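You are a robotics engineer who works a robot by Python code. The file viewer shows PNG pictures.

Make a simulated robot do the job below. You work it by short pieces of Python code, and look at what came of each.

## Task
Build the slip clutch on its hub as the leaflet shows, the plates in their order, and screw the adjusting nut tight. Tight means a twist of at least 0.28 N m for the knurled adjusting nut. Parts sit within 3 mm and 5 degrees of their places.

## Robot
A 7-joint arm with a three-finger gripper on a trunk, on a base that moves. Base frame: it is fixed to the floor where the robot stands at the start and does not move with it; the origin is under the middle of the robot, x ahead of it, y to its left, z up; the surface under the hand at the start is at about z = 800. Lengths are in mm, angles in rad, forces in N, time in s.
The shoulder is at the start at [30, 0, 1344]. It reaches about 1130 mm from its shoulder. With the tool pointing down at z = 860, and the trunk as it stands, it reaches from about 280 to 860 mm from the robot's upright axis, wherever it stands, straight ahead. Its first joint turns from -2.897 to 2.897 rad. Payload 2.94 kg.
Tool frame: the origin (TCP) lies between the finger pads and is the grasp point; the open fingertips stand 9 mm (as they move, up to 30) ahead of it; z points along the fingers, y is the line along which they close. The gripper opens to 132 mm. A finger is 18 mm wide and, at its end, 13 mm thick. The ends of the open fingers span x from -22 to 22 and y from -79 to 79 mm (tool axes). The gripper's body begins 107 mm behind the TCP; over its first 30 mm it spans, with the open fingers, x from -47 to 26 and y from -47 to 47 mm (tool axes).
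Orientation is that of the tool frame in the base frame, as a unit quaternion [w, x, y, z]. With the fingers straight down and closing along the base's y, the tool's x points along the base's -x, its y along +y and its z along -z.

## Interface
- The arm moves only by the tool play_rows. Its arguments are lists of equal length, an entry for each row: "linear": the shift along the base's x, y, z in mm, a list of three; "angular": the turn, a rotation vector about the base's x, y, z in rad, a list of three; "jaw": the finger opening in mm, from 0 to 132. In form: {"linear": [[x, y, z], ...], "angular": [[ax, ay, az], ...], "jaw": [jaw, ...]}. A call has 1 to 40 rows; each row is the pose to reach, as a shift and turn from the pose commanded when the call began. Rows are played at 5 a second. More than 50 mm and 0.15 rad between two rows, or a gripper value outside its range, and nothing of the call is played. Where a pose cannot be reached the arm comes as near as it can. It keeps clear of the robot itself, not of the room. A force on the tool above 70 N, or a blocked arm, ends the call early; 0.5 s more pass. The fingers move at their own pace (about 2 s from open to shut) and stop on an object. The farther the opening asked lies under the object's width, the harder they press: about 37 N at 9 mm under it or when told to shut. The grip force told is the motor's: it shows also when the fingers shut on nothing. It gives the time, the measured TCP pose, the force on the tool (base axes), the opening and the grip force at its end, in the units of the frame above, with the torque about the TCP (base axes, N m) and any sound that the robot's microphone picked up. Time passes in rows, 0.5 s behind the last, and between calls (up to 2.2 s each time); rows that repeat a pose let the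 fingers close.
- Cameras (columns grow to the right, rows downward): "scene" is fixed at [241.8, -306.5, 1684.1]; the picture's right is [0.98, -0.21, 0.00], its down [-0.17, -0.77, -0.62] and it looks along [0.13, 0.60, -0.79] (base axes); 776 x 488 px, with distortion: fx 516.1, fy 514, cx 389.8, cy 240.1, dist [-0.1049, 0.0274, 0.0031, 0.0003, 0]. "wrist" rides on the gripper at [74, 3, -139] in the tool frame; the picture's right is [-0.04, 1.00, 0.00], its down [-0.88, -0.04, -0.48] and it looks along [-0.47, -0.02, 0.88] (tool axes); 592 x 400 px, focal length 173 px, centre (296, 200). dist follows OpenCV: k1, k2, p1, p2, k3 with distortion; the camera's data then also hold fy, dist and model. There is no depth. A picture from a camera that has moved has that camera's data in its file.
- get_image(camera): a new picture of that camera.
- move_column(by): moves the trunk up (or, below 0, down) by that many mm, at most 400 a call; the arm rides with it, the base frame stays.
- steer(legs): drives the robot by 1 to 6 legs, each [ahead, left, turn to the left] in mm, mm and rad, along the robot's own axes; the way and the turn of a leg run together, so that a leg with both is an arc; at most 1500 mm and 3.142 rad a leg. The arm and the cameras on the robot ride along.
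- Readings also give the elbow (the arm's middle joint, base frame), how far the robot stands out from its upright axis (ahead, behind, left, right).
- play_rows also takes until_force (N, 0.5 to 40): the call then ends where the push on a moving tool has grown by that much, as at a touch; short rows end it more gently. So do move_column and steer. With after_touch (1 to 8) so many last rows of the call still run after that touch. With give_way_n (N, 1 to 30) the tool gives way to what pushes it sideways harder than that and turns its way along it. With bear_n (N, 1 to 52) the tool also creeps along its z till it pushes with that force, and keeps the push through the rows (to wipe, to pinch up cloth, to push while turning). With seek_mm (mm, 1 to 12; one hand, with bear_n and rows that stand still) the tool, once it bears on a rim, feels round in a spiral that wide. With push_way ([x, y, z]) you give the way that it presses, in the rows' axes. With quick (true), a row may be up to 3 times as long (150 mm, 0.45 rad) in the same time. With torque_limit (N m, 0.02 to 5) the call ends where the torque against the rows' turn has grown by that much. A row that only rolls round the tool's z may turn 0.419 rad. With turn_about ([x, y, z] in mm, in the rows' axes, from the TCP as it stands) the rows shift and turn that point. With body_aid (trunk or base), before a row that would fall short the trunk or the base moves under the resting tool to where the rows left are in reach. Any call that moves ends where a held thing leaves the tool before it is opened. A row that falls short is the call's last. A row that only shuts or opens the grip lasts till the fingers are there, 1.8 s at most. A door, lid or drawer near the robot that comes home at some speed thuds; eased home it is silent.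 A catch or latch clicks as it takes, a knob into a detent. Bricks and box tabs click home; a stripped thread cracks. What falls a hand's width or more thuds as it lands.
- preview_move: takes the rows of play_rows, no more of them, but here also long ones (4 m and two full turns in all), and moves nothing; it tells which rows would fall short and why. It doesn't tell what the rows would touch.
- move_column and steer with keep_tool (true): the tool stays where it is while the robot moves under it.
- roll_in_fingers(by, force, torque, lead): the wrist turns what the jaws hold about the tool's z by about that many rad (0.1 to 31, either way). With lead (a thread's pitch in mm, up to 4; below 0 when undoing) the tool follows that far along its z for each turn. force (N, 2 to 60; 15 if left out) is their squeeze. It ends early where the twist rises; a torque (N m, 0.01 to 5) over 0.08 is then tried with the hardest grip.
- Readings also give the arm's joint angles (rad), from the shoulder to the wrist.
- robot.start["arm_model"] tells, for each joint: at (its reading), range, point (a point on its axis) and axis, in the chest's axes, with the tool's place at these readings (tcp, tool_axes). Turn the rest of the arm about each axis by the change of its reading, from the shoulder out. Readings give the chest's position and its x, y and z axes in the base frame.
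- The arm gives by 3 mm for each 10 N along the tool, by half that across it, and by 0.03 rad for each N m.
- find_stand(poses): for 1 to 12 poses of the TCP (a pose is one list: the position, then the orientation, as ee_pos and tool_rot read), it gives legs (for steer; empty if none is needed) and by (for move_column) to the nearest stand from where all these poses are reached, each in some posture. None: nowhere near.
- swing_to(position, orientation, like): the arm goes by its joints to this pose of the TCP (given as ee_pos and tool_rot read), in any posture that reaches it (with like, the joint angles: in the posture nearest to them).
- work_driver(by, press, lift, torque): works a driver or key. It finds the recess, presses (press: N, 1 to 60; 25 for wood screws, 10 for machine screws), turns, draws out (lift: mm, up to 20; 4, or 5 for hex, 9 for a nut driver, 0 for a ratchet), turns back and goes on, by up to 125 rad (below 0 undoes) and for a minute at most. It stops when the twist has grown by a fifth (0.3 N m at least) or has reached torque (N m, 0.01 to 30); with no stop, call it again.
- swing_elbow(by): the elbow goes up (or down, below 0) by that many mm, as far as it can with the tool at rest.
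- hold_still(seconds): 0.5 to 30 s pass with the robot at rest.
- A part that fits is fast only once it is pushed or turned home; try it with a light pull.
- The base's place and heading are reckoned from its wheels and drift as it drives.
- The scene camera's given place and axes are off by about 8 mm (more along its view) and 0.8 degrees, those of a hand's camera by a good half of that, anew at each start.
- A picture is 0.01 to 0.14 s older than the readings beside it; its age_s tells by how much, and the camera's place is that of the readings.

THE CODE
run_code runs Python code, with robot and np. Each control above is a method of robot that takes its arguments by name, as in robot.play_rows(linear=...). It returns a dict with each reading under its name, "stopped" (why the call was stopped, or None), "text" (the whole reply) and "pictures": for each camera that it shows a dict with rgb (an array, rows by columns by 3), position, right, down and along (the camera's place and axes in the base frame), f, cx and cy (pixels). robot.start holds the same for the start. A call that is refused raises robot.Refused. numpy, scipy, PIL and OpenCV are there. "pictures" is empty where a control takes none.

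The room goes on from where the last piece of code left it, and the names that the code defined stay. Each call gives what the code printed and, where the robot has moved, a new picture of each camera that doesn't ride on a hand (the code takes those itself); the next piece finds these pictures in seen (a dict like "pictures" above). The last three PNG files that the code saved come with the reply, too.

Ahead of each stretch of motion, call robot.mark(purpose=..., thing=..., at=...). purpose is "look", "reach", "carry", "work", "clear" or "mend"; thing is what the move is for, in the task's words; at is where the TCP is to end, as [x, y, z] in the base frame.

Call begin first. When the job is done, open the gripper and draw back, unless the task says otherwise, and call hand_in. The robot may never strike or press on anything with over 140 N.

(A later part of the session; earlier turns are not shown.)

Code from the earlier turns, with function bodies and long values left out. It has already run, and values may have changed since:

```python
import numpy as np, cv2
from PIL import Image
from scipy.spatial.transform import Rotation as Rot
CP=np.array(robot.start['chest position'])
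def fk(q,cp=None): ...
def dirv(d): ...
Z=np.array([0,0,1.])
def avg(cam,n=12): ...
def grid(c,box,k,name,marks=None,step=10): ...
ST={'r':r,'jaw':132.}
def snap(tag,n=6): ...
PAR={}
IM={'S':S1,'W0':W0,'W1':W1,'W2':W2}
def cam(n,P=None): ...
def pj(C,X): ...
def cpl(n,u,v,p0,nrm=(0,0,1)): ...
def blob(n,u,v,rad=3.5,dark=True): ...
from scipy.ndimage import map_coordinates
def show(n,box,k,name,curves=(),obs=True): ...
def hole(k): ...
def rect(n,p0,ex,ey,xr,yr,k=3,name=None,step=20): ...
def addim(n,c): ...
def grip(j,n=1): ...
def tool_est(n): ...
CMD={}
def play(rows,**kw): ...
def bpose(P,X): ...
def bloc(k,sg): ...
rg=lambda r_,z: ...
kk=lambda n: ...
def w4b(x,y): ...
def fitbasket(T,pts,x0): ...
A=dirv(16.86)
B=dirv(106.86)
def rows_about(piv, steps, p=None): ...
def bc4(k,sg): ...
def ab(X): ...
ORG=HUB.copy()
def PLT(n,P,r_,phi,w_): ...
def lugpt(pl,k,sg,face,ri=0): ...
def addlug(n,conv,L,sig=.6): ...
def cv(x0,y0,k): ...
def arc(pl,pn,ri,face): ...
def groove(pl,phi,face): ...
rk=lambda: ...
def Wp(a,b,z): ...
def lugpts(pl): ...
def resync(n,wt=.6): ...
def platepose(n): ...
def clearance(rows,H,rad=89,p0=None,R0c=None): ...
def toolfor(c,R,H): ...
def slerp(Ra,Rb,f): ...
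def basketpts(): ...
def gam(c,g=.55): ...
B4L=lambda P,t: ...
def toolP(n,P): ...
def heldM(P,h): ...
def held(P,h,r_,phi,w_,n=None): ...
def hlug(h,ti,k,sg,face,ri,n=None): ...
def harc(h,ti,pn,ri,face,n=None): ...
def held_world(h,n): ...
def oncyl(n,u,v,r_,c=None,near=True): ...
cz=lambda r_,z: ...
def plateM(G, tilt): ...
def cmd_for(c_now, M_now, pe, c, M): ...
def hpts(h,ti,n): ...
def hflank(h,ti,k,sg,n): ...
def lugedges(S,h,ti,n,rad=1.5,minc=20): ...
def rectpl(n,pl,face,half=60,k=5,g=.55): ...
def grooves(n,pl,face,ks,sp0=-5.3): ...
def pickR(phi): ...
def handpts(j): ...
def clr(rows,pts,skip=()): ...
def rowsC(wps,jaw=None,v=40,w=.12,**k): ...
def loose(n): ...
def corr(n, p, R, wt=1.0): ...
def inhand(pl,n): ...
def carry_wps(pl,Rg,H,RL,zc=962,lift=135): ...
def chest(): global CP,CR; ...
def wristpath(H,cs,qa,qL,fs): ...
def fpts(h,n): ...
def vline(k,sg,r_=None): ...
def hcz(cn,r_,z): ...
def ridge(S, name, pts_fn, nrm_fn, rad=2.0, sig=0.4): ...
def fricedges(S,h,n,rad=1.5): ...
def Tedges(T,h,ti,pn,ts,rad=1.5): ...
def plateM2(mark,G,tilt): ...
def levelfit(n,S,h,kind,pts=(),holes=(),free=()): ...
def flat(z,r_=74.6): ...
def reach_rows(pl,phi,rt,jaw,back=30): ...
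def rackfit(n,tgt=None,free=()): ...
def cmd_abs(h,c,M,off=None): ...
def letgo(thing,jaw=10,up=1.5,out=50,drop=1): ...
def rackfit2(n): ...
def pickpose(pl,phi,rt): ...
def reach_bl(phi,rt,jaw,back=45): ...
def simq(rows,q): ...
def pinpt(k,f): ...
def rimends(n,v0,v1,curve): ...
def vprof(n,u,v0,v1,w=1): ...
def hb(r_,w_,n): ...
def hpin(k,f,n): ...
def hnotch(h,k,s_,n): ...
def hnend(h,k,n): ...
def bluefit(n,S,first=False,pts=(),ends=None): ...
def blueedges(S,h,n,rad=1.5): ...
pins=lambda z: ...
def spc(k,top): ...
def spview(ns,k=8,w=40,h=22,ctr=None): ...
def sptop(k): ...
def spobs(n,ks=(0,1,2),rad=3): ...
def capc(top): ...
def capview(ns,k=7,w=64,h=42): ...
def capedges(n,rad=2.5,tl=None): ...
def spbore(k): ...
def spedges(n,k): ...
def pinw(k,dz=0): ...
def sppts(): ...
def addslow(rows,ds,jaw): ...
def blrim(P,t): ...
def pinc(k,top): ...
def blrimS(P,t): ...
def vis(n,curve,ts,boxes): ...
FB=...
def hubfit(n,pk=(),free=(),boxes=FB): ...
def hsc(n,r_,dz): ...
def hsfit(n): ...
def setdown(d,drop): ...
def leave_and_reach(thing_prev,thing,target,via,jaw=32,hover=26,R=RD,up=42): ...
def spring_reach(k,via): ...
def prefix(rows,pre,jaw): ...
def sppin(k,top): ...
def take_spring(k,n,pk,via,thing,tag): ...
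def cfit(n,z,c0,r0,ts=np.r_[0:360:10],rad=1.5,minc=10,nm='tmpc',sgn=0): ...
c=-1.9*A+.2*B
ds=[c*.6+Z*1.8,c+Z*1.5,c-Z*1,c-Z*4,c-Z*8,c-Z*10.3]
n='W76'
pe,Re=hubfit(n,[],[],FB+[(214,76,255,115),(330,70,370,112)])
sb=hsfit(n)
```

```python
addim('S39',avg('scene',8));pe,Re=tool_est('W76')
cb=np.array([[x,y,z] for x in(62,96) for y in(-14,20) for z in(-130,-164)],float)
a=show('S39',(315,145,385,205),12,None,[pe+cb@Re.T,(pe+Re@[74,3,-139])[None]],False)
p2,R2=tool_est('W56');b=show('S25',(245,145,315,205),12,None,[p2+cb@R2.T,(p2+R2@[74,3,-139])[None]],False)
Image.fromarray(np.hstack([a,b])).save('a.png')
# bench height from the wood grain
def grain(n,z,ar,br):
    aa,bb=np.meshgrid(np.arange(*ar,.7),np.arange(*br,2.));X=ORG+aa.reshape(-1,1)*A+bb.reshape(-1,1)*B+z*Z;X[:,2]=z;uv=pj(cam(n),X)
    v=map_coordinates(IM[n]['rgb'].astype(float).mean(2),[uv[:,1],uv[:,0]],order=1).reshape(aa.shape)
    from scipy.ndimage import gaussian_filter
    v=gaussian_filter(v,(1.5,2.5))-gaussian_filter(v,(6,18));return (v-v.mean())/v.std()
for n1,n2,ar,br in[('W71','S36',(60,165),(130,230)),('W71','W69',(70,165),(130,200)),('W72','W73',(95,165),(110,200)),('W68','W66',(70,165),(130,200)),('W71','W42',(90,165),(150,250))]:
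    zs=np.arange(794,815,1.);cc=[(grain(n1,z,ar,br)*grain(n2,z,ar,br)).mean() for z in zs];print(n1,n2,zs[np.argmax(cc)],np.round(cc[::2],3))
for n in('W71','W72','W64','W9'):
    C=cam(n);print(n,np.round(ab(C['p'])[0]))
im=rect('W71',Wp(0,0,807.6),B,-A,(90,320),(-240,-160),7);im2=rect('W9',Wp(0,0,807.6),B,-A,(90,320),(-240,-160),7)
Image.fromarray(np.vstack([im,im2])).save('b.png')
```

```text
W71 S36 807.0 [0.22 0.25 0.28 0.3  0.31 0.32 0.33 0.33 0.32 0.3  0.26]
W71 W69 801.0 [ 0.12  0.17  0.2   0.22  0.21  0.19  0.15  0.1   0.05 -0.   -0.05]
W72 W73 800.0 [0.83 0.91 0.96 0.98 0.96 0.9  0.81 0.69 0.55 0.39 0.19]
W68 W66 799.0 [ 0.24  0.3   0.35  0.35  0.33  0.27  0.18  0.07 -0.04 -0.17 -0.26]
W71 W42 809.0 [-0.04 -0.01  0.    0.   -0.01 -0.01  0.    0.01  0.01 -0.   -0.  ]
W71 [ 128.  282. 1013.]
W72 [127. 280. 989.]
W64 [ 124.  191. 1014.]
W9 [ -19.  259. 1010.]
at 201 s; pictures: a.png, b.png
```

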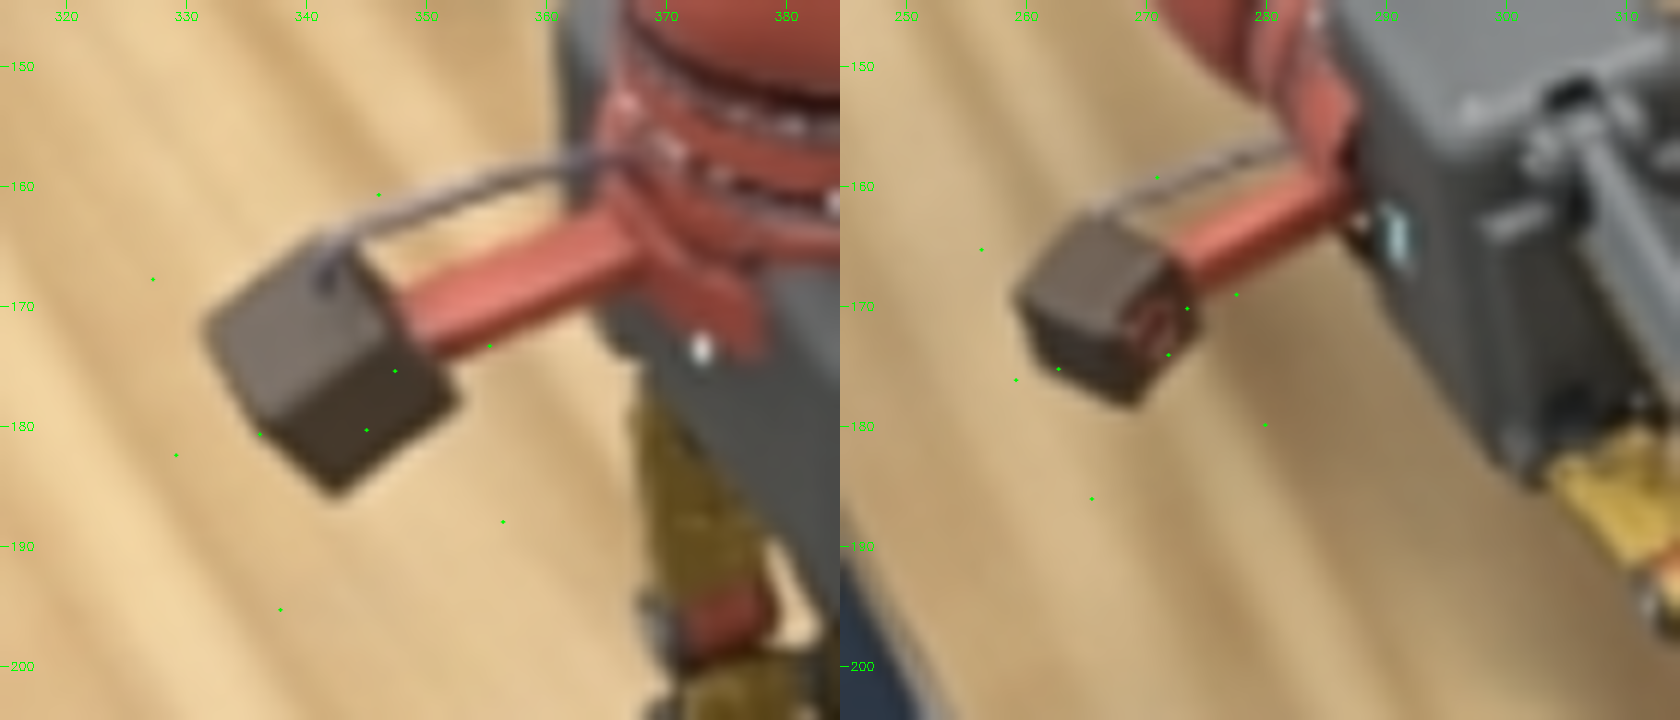

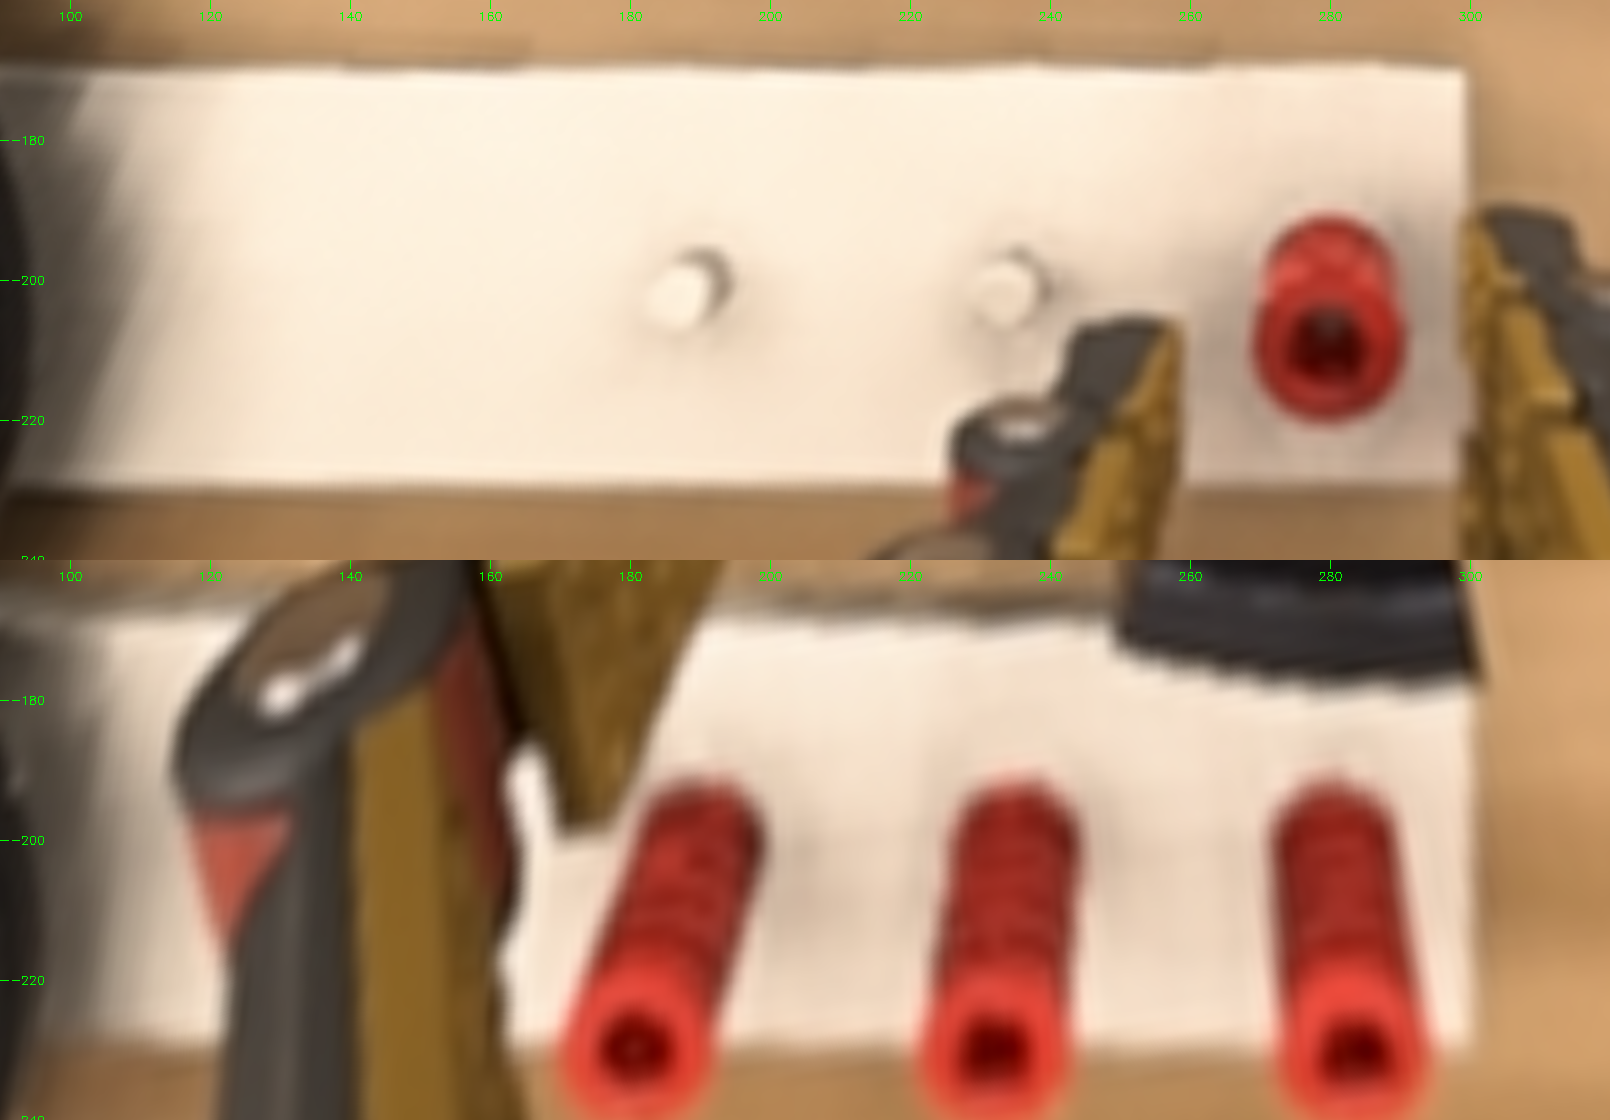

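```python
def Rnose(G_,th,yup):
    u=dirv(G_);t=np.radians(th);z=-u*np.cos(t)-Z*np.sin(t);w=Z*np.cos(t)-u*np.sin(t);y=w if yup else -w;return np.stack([np.cross(y,z),y,z],1)
CAPC=np.r_[PAR['cap'][:2],0]
def cappose(psi,th,yup,rpad,zback,jaw,e=0):
    G_=106.86+psi;R=Rnose(G_,th,yup);u=dirv(G_);w=R[:,1]*(1 if yup else -1)
    pad=CAPC+u*rpad+Z*(zback+13*np.cos(np.radians(th)))+dirv(G_+90)*e
    return pad+w*jaw/2-R[:,2]*28,R
def hp(j):
    P=handpts(j)[:-3];return np.vstack([P,[[x,y,z] for x,z in((85,-133),(98,-156),(62,-145),(75,-168)) for y in(-11,17)]])
def clr2(rows,pts):
    L=np.vstack([[0,0,0],rows['linear']]);Aa=np.vstack([[0,0,0],rows['angular']]);out=[]
    cyl=[(0,0,6,940),(0,0,12,915),(0,0,90,895),(200.1,40.4,67,827.5),(179,-104,22,819)]+[(*ab(pinw(k)(PAR))[0][:2],10,920) for k in range(3)]
    for i in range(1,len(L)):
        m=(1e9,-1)
        for f in(.25,.5,.75,1):
            l=L[i-1]*(1-f)+L[i]*f;a=Aa[i-1]*(1-f)+Aa[i]*f
            X=ab(CMD['p']+l+pts@(Rot.from_rotvec(a).as_matrix()@CMD['R']).T)
            for j,(ca,cb_,R_,zt) in enumerate(cyl): m=min(m,(np.hypot(np.clip(np.hypot(X[:,0]-ca,X[:,1]-cb_)-R_,0,None),np.clip(X[:,2]-zt,0,None)).min(),j))
            m=min(m,((X[:,2]-803).min(),'bench'))
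        out.append((round(m[0]),m[1]))
    return out
q0=np.array(ST['r']['joint angles']);chest()
for yup,psi,e,G_ in[(1,46,0,108),(0,50,6,90)]:
    p1,R1=cappose(psi,18,yup,80,815,16,e);Rp=Rnose(G_,0,yup);pp=Wp(0,0,925)+dirv(G_)*79
    print('turn',np.degrees(np.linalg.norm(Rot.from_matrix(R1@CMD['R'].T).as_rotvec())),ab(p1))
    w=[(CMD['p']+Z*30,CMD['R']),(Wp(90,70,965),slerp(CMD['R'],R1,.3)),(Wp(115,115,905),slerp(CMD['R'],R1,.7)),(p1+Z*15,R1),(p1,R1),(p1+Z*90,R1),(Wp(60,120,975),slerp(R1,Rp,.5)),(pp+Z*35,Rp),(pp,Rp)]
    ww=[]
    pr,Rr=CMD['p'],CMD['R']
    for p,R in w:
        for f in(1/3,2/3,1): ww.append((pr+(p-pr)*f,slerp(Rr,R,f)))
        pr,Rr=p,R
    rr=dict(linear=[(p-CMD['p']).tolist() for p,R in ww],angular=[Rot.from_matrix(R@CMD['R'].T).as_rotvec().tolist() for p,R in ww],jaw=[16]*len(ww))
    print(robot.preview_move(**rr)['text']);print(np.round(simq(rr,q0)[2::3],2))
```

```text
turn 143.14455372186055 [[125.1 112.7 843.6]]
every row is in reach
[[-0.1   0.26  0.61  1.65  0.    0.63 -0.19  0.  ]
 [-0.2  -0.09  1.04  1.63  0.68  0.14 -0.15  0.  ]
 [-0.54 -0.19  1.66  1.28  0.84 -0.69  0.8   0.  ]
 [-0.73  0.31  1.61  0.86  1.34 -1.15  1.2   0.  ]
 [-0.73  0.36  1.61  0.83  1.33 -1.15  1.21  0.  ]
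 [-0.73  0.08  1.6   1.02  1.37 -1.13  1.11  0.  ]
 [-0.85  0.21  1.5   0.93  1.78 -1.5   1.05  0.  ]
 [-0.79  0.44  1.44  0.78  2.   -1.78  1.14  0.  ]
 [-0.79  0.55  1.43  0.72  2.   -1.77  1.17  0.  ]]
turn 85.68622599976327 [[116.4 102.7 843.6]]
every row is in reach
[[-0.1   0.26  0.61  1.65  0.    0.63 -0.19  0.  ]
 [-0.4   0.14  0.81  1.58 -0.72  0.55  0.49  0.  ]
 [-0.66  0.17  1.24  1.3  -1.54  0.82  1.16  0.  ]
 [-0.7   0.36  1.42  1.13 -1.96  1.16  1.35  0.  ]
 [-0.7   0.41  1.42  1.1  -1.97  1.17  1.37  0.  ]
 [-0.7   0.16  1.39  1.29 -1.93  1.14  1.28  0.  ]
 [-0.84  0.41  1.2   1.08 -1.27  1.54  1.09  0.  ]
 [-0.68  0.75  1.04  0.81 -0.96  1.91  1.13  0.  ]
 [-0.68  0.84  1.02  0.76 -0.96  1.89  1.15  0.  ]]
at 201 s; pictures: scene
```

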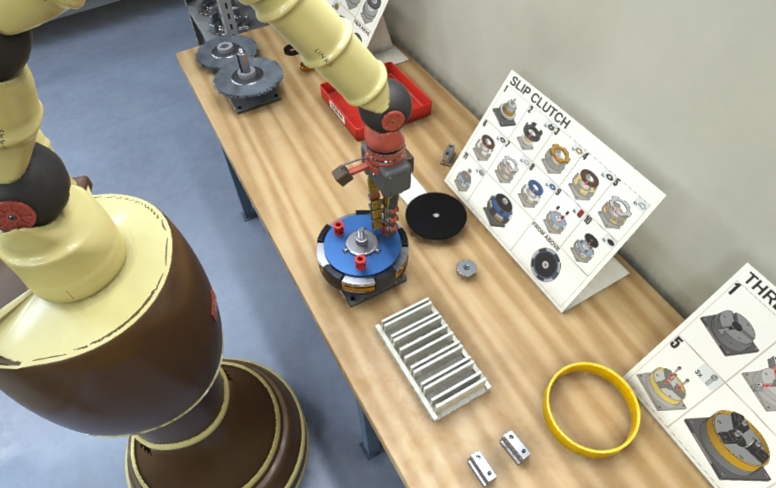

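```python
np.set_printoptions(suppress=True,linewidth=200)
for q in[q0,[-0.7,0.41,1.42,1.1,-1.97,1.17,1.37],[-0.73,0.36,1.61,0.83,1.33,-1.15,1.21],[-0.68,0.84,1.02,0.76,-0.96,1.89,1.15]]:
    p,R,pts=fk(np.array(q));print(np.round(p),np.round(pts[[1,3,5]]).tolist(),np.round(ab(pts[[3,5]])).tolist(),np.round(R[:,2],2))
print(ST['r']['elbow'],CP)
```

```text
[365. 308. 939.] [[-156.0, 254.0, 1214.0], [108.0, 281.0, 1531.0], [365.0, 307.0, 1207.0]] [[-206.0, 49.0, 1532.0], [48.0, -1.0, 1207.0]] [-0.  0. -1.]
[401. 427. 845.] [[-156.0, 254.0, 1214.0], [69.0, 444.0, 1322.0], [166.0, 526.0, 927.0]] [[-196.0, 217.0, 1322.0], [-79.0, 267.0, 927.0]] [ 0.88 -0.37 -0.31]
[402. 436. 840.] [[-156.0, 254.0, 1214.0], [43.0, 434.0, 1298.0], [176.0, 552.0, 923.0]] [[-223.0, 214.0, 1298.0], [-62.0, 289.0, 923.0]] [ 0.85 -0.43 -0.31]
[318. 371. 923.] [[-156.0, 254.0, 1214.0], [130.0, 487.0, 1260.0], [318.0, 639.0, 922.0]] [[-125.0, 240.0, 1260.0], [99.0, 331.0, 922.0]] [ 0. -1.  0.]
[109.1, 281.8, 1531.7] [-180.9  254.8 1213.3]
at 201 s; pictures: none, as the robot has not moved
```

```python
PSI,TH_,E_=50,18,6
p1,R1=cappose(PSI,TH_,0,76,811,16,E_);print(ab(p1))
a0,b0,z0=ab(CMD['p'])[0]
wps=[(Wp(a0,b0,z0+24),CMD['R']),(Wp(82,48,968),slerp(CMD['R'],R1,.25)),(Wp(108,100,925),slerp(CMD['R'],R1,.65)),(p1+Z*28,slerp(CMD['R'],R1,.96)),(p1+Z*5,R1)]
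ST['jaw']=26;rows=addslow(rowsC(wps,16,v=36,w=.115,jawspan=(.3,.8)),[-Z*3.5,-Z*5],16);ST['jaw']=9
print(len(rows['jaw']),clr2(rows,hp(26)));print(robot.preview_move(**rows)['text'])
# clearance of the camera at the final grip
p2,R2=cappose(PSI,TH_,0,50,803,16,E_);X=ab(p2+hp(16)[-8:]@R2.T);print(np.round(np.c_[X,np.hypot(X[:,0],X[:,1])]))
X=ab(p2+hp(16)@R2.T);print(np.round(X[np.argsort(X[:,2])[:10]],1))
```

```text
[[119.5 100.1 839.6]]
18 [(2, 7), (5, 7), (14, 7), (19, 7), (27, 7), (32, 2), (29, 2), (29, 2), (31, 2), (34, 2), (38, 2), (40, 2), (38, 3), (23, 3), (13, 3), (8, 'bench'), (4, 'bench'), (3, 'bench')]
every row is in reach
[[-10.  97. 883.  98.]
 [-16. 103. 857. 104.]
 [-35. 102. 890. 107.]
 [-41. 107. 864. 115.]
 [ -4. 122. 887. 122.]
 [-10. 128. 860. 128.]
 [-29. 126. 894. 130.]
 [-35. 132. 867. 137.]]
[[169.7  86.7 802.7]
 [155.6  69.9 802.7]
 [141.4  53.  802.7]
 [134.7  87.4 803.1]
 [148.9 104.2 803.1]
 [120.6  70.5 803.1]
 [145.4  78.4 807. ]
 [159.5  95.3 807. ]
 [131.2  61.6 807. ]
 [139.4 112.2 807.1]]
at 201 s; pictures: scene
```

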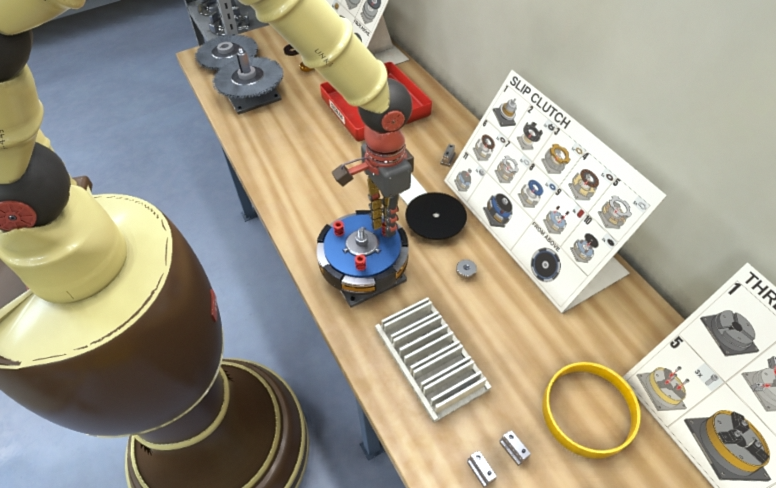

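```python
robot.mark(purpose='clear',thing='third red spring',at=(CMD['p']+Z*30).tolist())
r=grip(26)
robot.mark(purpose='reach',thing='black spring cap',at=p2.tolist())
r=play(rows)
n='W77';addim(n,snap(n));loose(n);addim('S40',avg('scene',8))
tipP=np.array([[x,y,28] for x in(-22,-4,4,22) for y in(8,21)]+[[x,y,28] for x in(-9,9) for y in(-8,-21)],float)
pe,Re=tool_est(n)
show(n,(220,60,400,260),9,'a.png',[capc(1),capc(0),pe+tipP@Re.T,basketpts(),np.vstack([hole(k)(PAR) for k in range(4)])],False)
show('S40',(325,165,475,290),12,'b.png',[pe+tipP@Re.T]+[sppin(k,1)(PAR,np.arange(0,360,30.)) for k in range(3)],False);
```

```text
t 201.8 p [370.8, 308.9, 936.3] F [0.2, 0.1, 0.2] T [-0.02, -0.01, -0.02] w 25.5 g 0.1 q [-0.101, 0.283, 0.637, 1.646, 0.005, 0.574, -0.192] stop None
   ['mean force: [-1.35, -0.47, 0.65]', "joints allow a turn about the tool's z of: [3.142, -2.793]"]
   meas-cmd [0.48 0.84 1.4 ] [ 0.19  0.26 -0.18]
t 205.8 p [404.1, 424.0, 839.7] F [-0.4, -0.1, -0.4] T [-0.02, -0.01, 0.01] w 15.9 g 0.1 q [-0.691, 0.429, 1.379, 1.145, -1.981, 1.171, 1.395] stop None
   ["joints allow a turn about the tool's z of: [1.745, -4.538]"]
   meas-cmd [-0.01 -0.04  0.08] [0.24 0.46 0.04]
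at 206 s; pictures: scene, a.png, b.png
```

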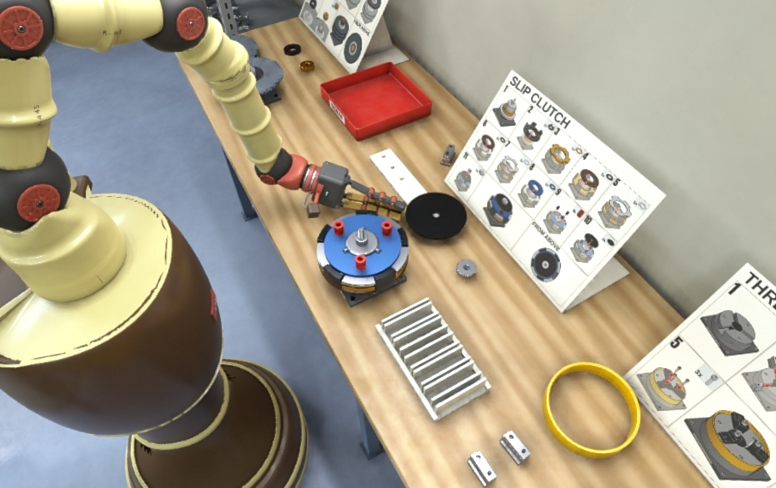

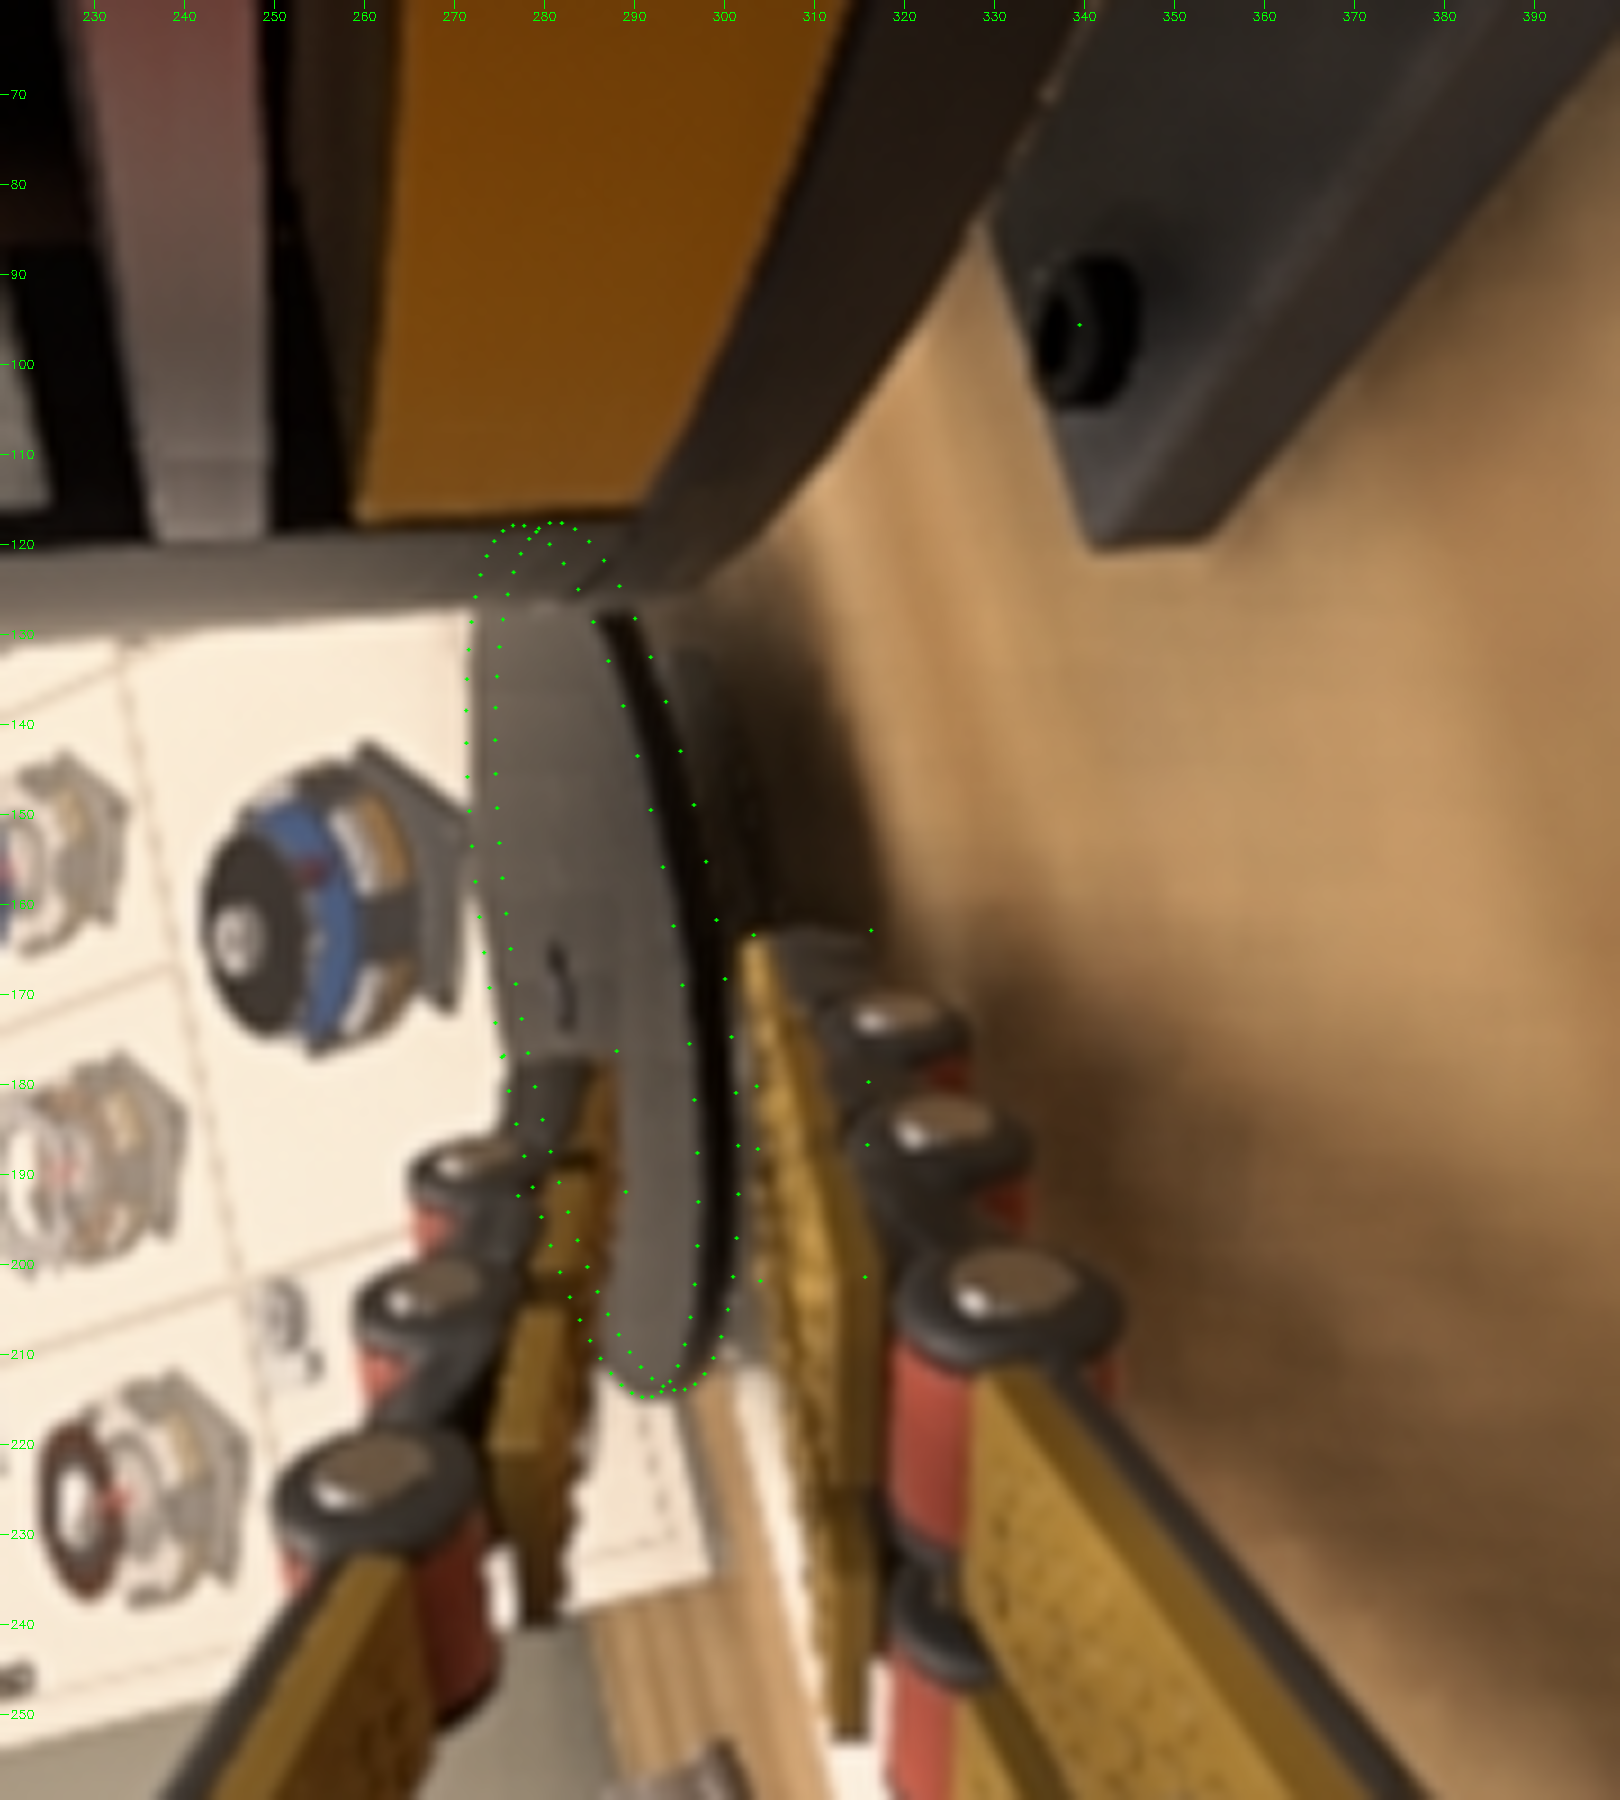

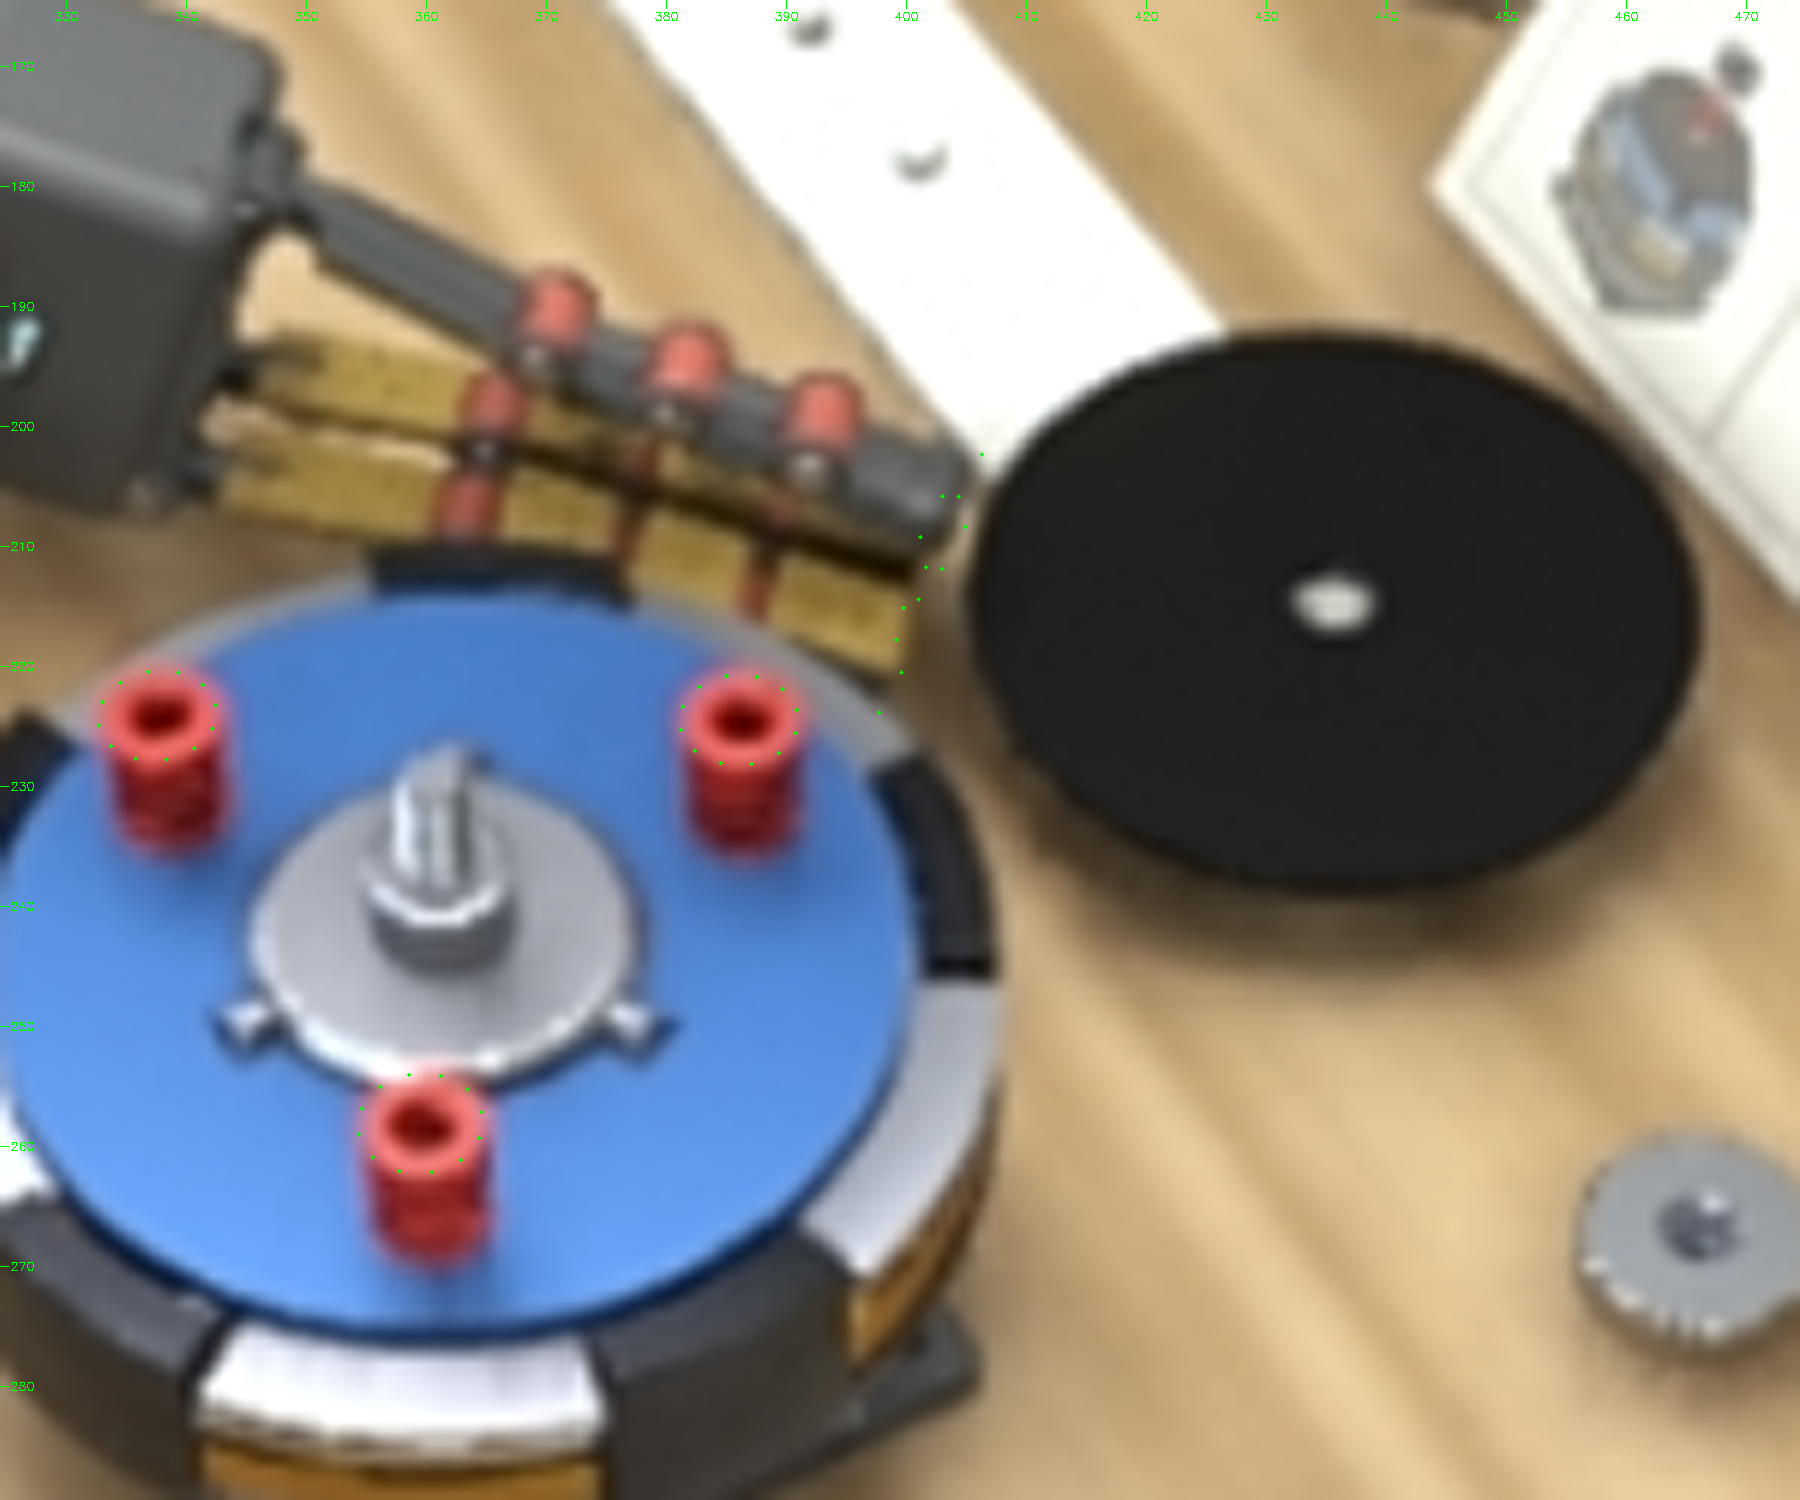

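```python
print(PAR['base']);X=cpl('W77',341.3,120.3,PAR['base'][2]);print(ab(X))
for z in(800,802,804,806): print(z,pj(cam('W77'),np.r_[X[:2],z]))
uc=dirv(106.86+PSI)
ds=[-Z*2.5-uc*1.5,-Z*5-uc*3,-Z*6.5-uc*4,-Z*8-uc*4.5,-Z*9.5-uc*5,-Z*11-uc*5]
r=play(dict(linear=[x.tolist() for x in ds],angular=[[0,0,0]]*len(ds),jaw=[16]*len(ds)),until_force=5)
n='W78';addim(n,snap(n));loose(n)
pe,Re=tool_est(n);print(ab(pe+tipP@Re.T))
show(n,(250,80,380,230),9,'a.png',[capc(1),capc(0),pe+tipP@Re.T,np.vstack([hole(k)(PAR) for k in range(4)])],False);
```

```text
[ 76.17  16.86 813.46]
[[ 59.6  67.6 813.5]]
800 [[358.79 118.93]]
802 [[356.26 119.13]]
804 [[353.7  119.33]]
806 [[351.13 119.53]]
t 207.2 p [408.5, 422.3, 828.5] F [0.1, -0.2, 0.7] T [0.01, -0.02, 0.02] w 15.9 g 0.5 q [-0.681, 0.464, 1.375, 1.115, -1.993, 1.171, 1.398] stop None
   ["joints allow a turn about the tool's z of: [1.745, -4.538]"]
   meas-cmd [-0.21  0.22 -0.12] [ 0.25  0.39 -0.13]
[[157.2  98.1 812.3]
 [154.  100.8 800. ]
 [145.5  84.4 812.3]
 [142.4  87.  799.9]
 [140.4  78.3 812.2]
 [137.3  80.9 799.9]
 [128.8  64.5 812.2]
 [125.7  67.2 799.9]
 [152.6  84.9 827.5]
 [155.7  82.3 839.8]
 [141.   71.2 827.4]
 [144.1  68.5 839.8]]
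at 207 s; pictures: scene, a.png
```

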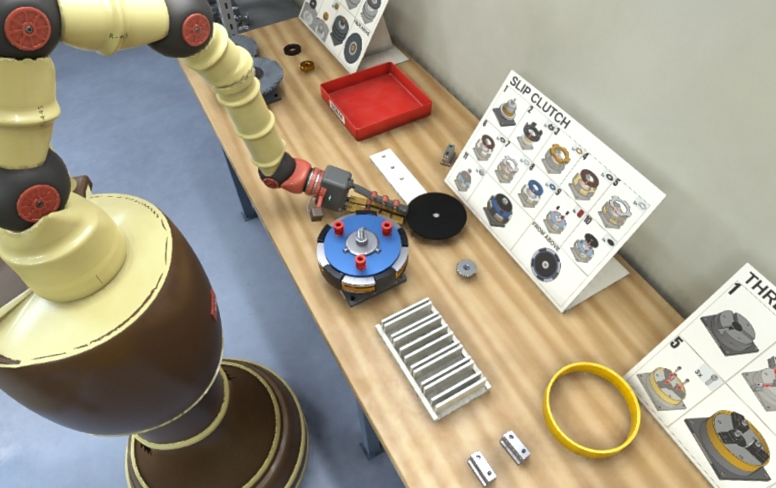

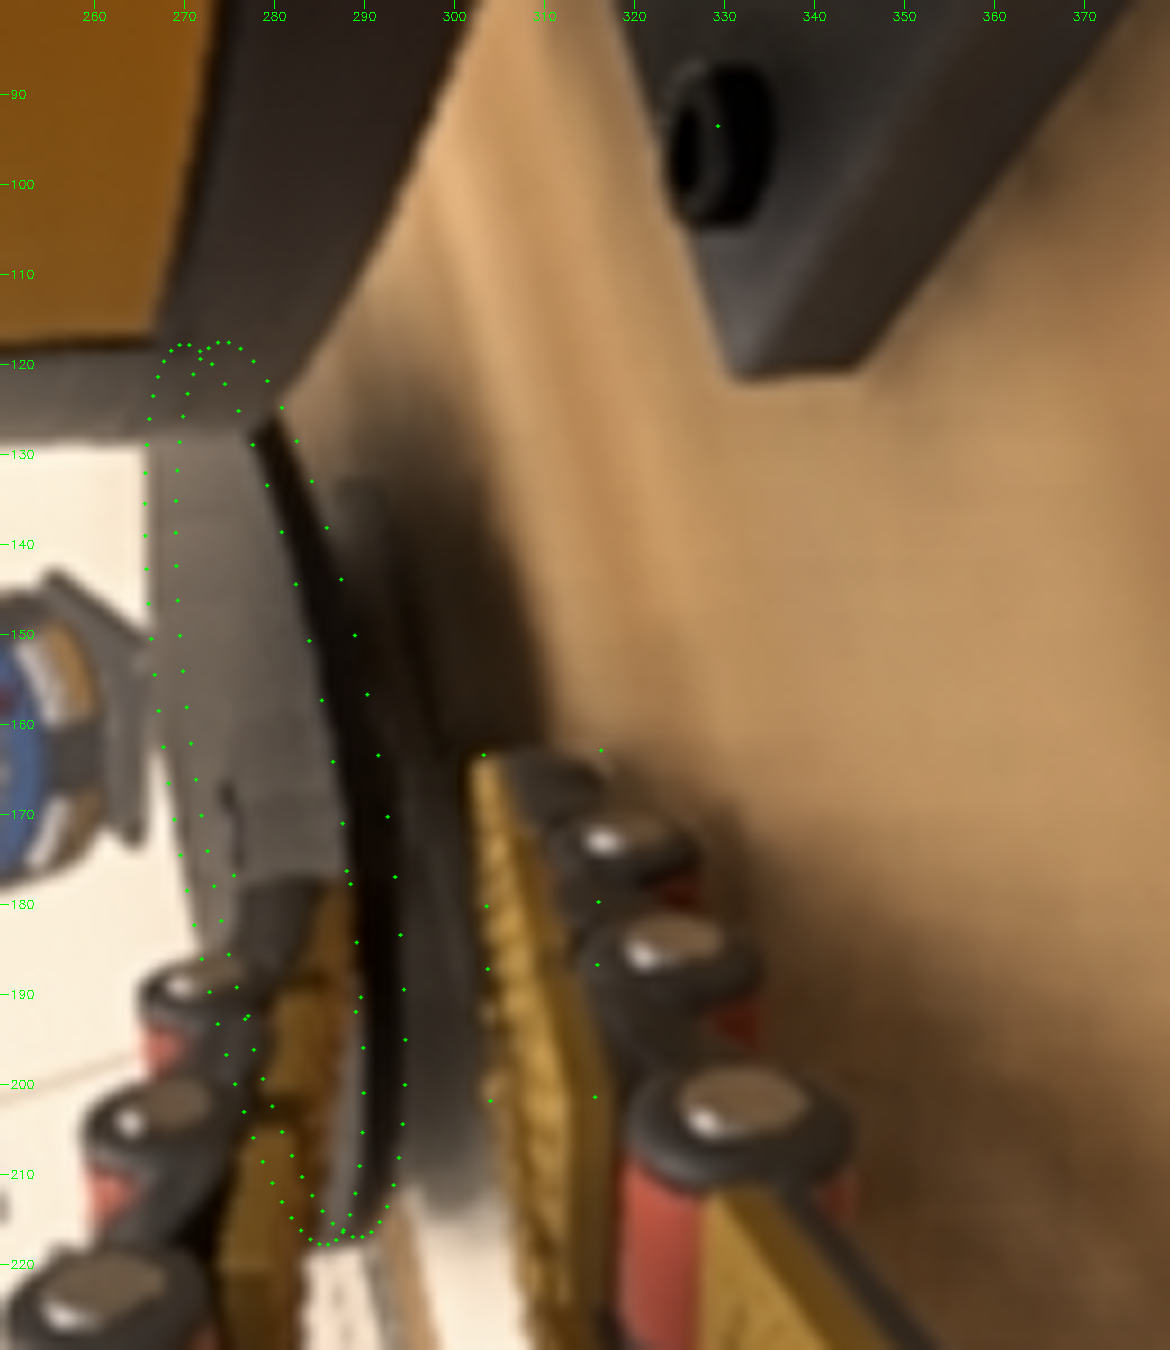

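```python
ds=[Z*2.5,Z*3-uc*3,Z*3-uc*7.5,Z*3-uc*12,Z*3-uc*16.5,Z*3-uc*20,Z*3-uc*22]
r=play(dict(linear=[x.tolist() for x in ds],angular=[[0,0,0]]*len(ds),jaw=[16]*len(ds)),until_force=6)
n='W79';addim(n,snap(n));loose(n);addim('S41',avg('scene',8))
pe,Re=tool_est(n);X=pe+tipP@Re.T;print(np.round(np.c_[ab(X),(X-CAPC)@uc],1))
a=show(n,(250,100,350,240),7,None,[capc(1),capc(0),pe+tipP@Re.T],False)
b=show('S41',(345,165,475,274),9,None,[pe+tipP@Re.T,capc(1)],False)
Image.fromarray(np.hstack([a,b[:980]])).save('a.png')
```

```text
t 209.1 p [428.4, 413.7, 831.7] F [-2.2, 0.2, 1.7] T [0.07, -0.02, 0.07] w 15.9 g 0.1 q [-0.637, 0.471, 1.361, 1.101, -2.03, 1.152, 1.381] stop None
   ["joints allow a turn about the tool's z of: [1.745, -4.538]"]
   meas-cmd [-0.54  0.27  0.08] [0.15 0.3  0.11]
[[173.   85.4 816.6  49.7]
 [169.9  88.1 804.2  53.8]
 [161.4  71.6 816.5  49.7]
 [158.3  74.3 804.2  53.8]
 [156.3  65.5 816.5  49.7]
 [153.2  68.1 804.2  53.8]
 [144.7  51.7 816.5  49.7]
 [141.6  54.4 804.1  53.8]
 [168.5  72.1 831.7  44.6]
 [171.7  69.5 844.   40.5]
 [157.   58.4 831.7  44.6]
 [160.1  55.7 844.   40.5]]
at 209 s; pictures: scene, a.png
```

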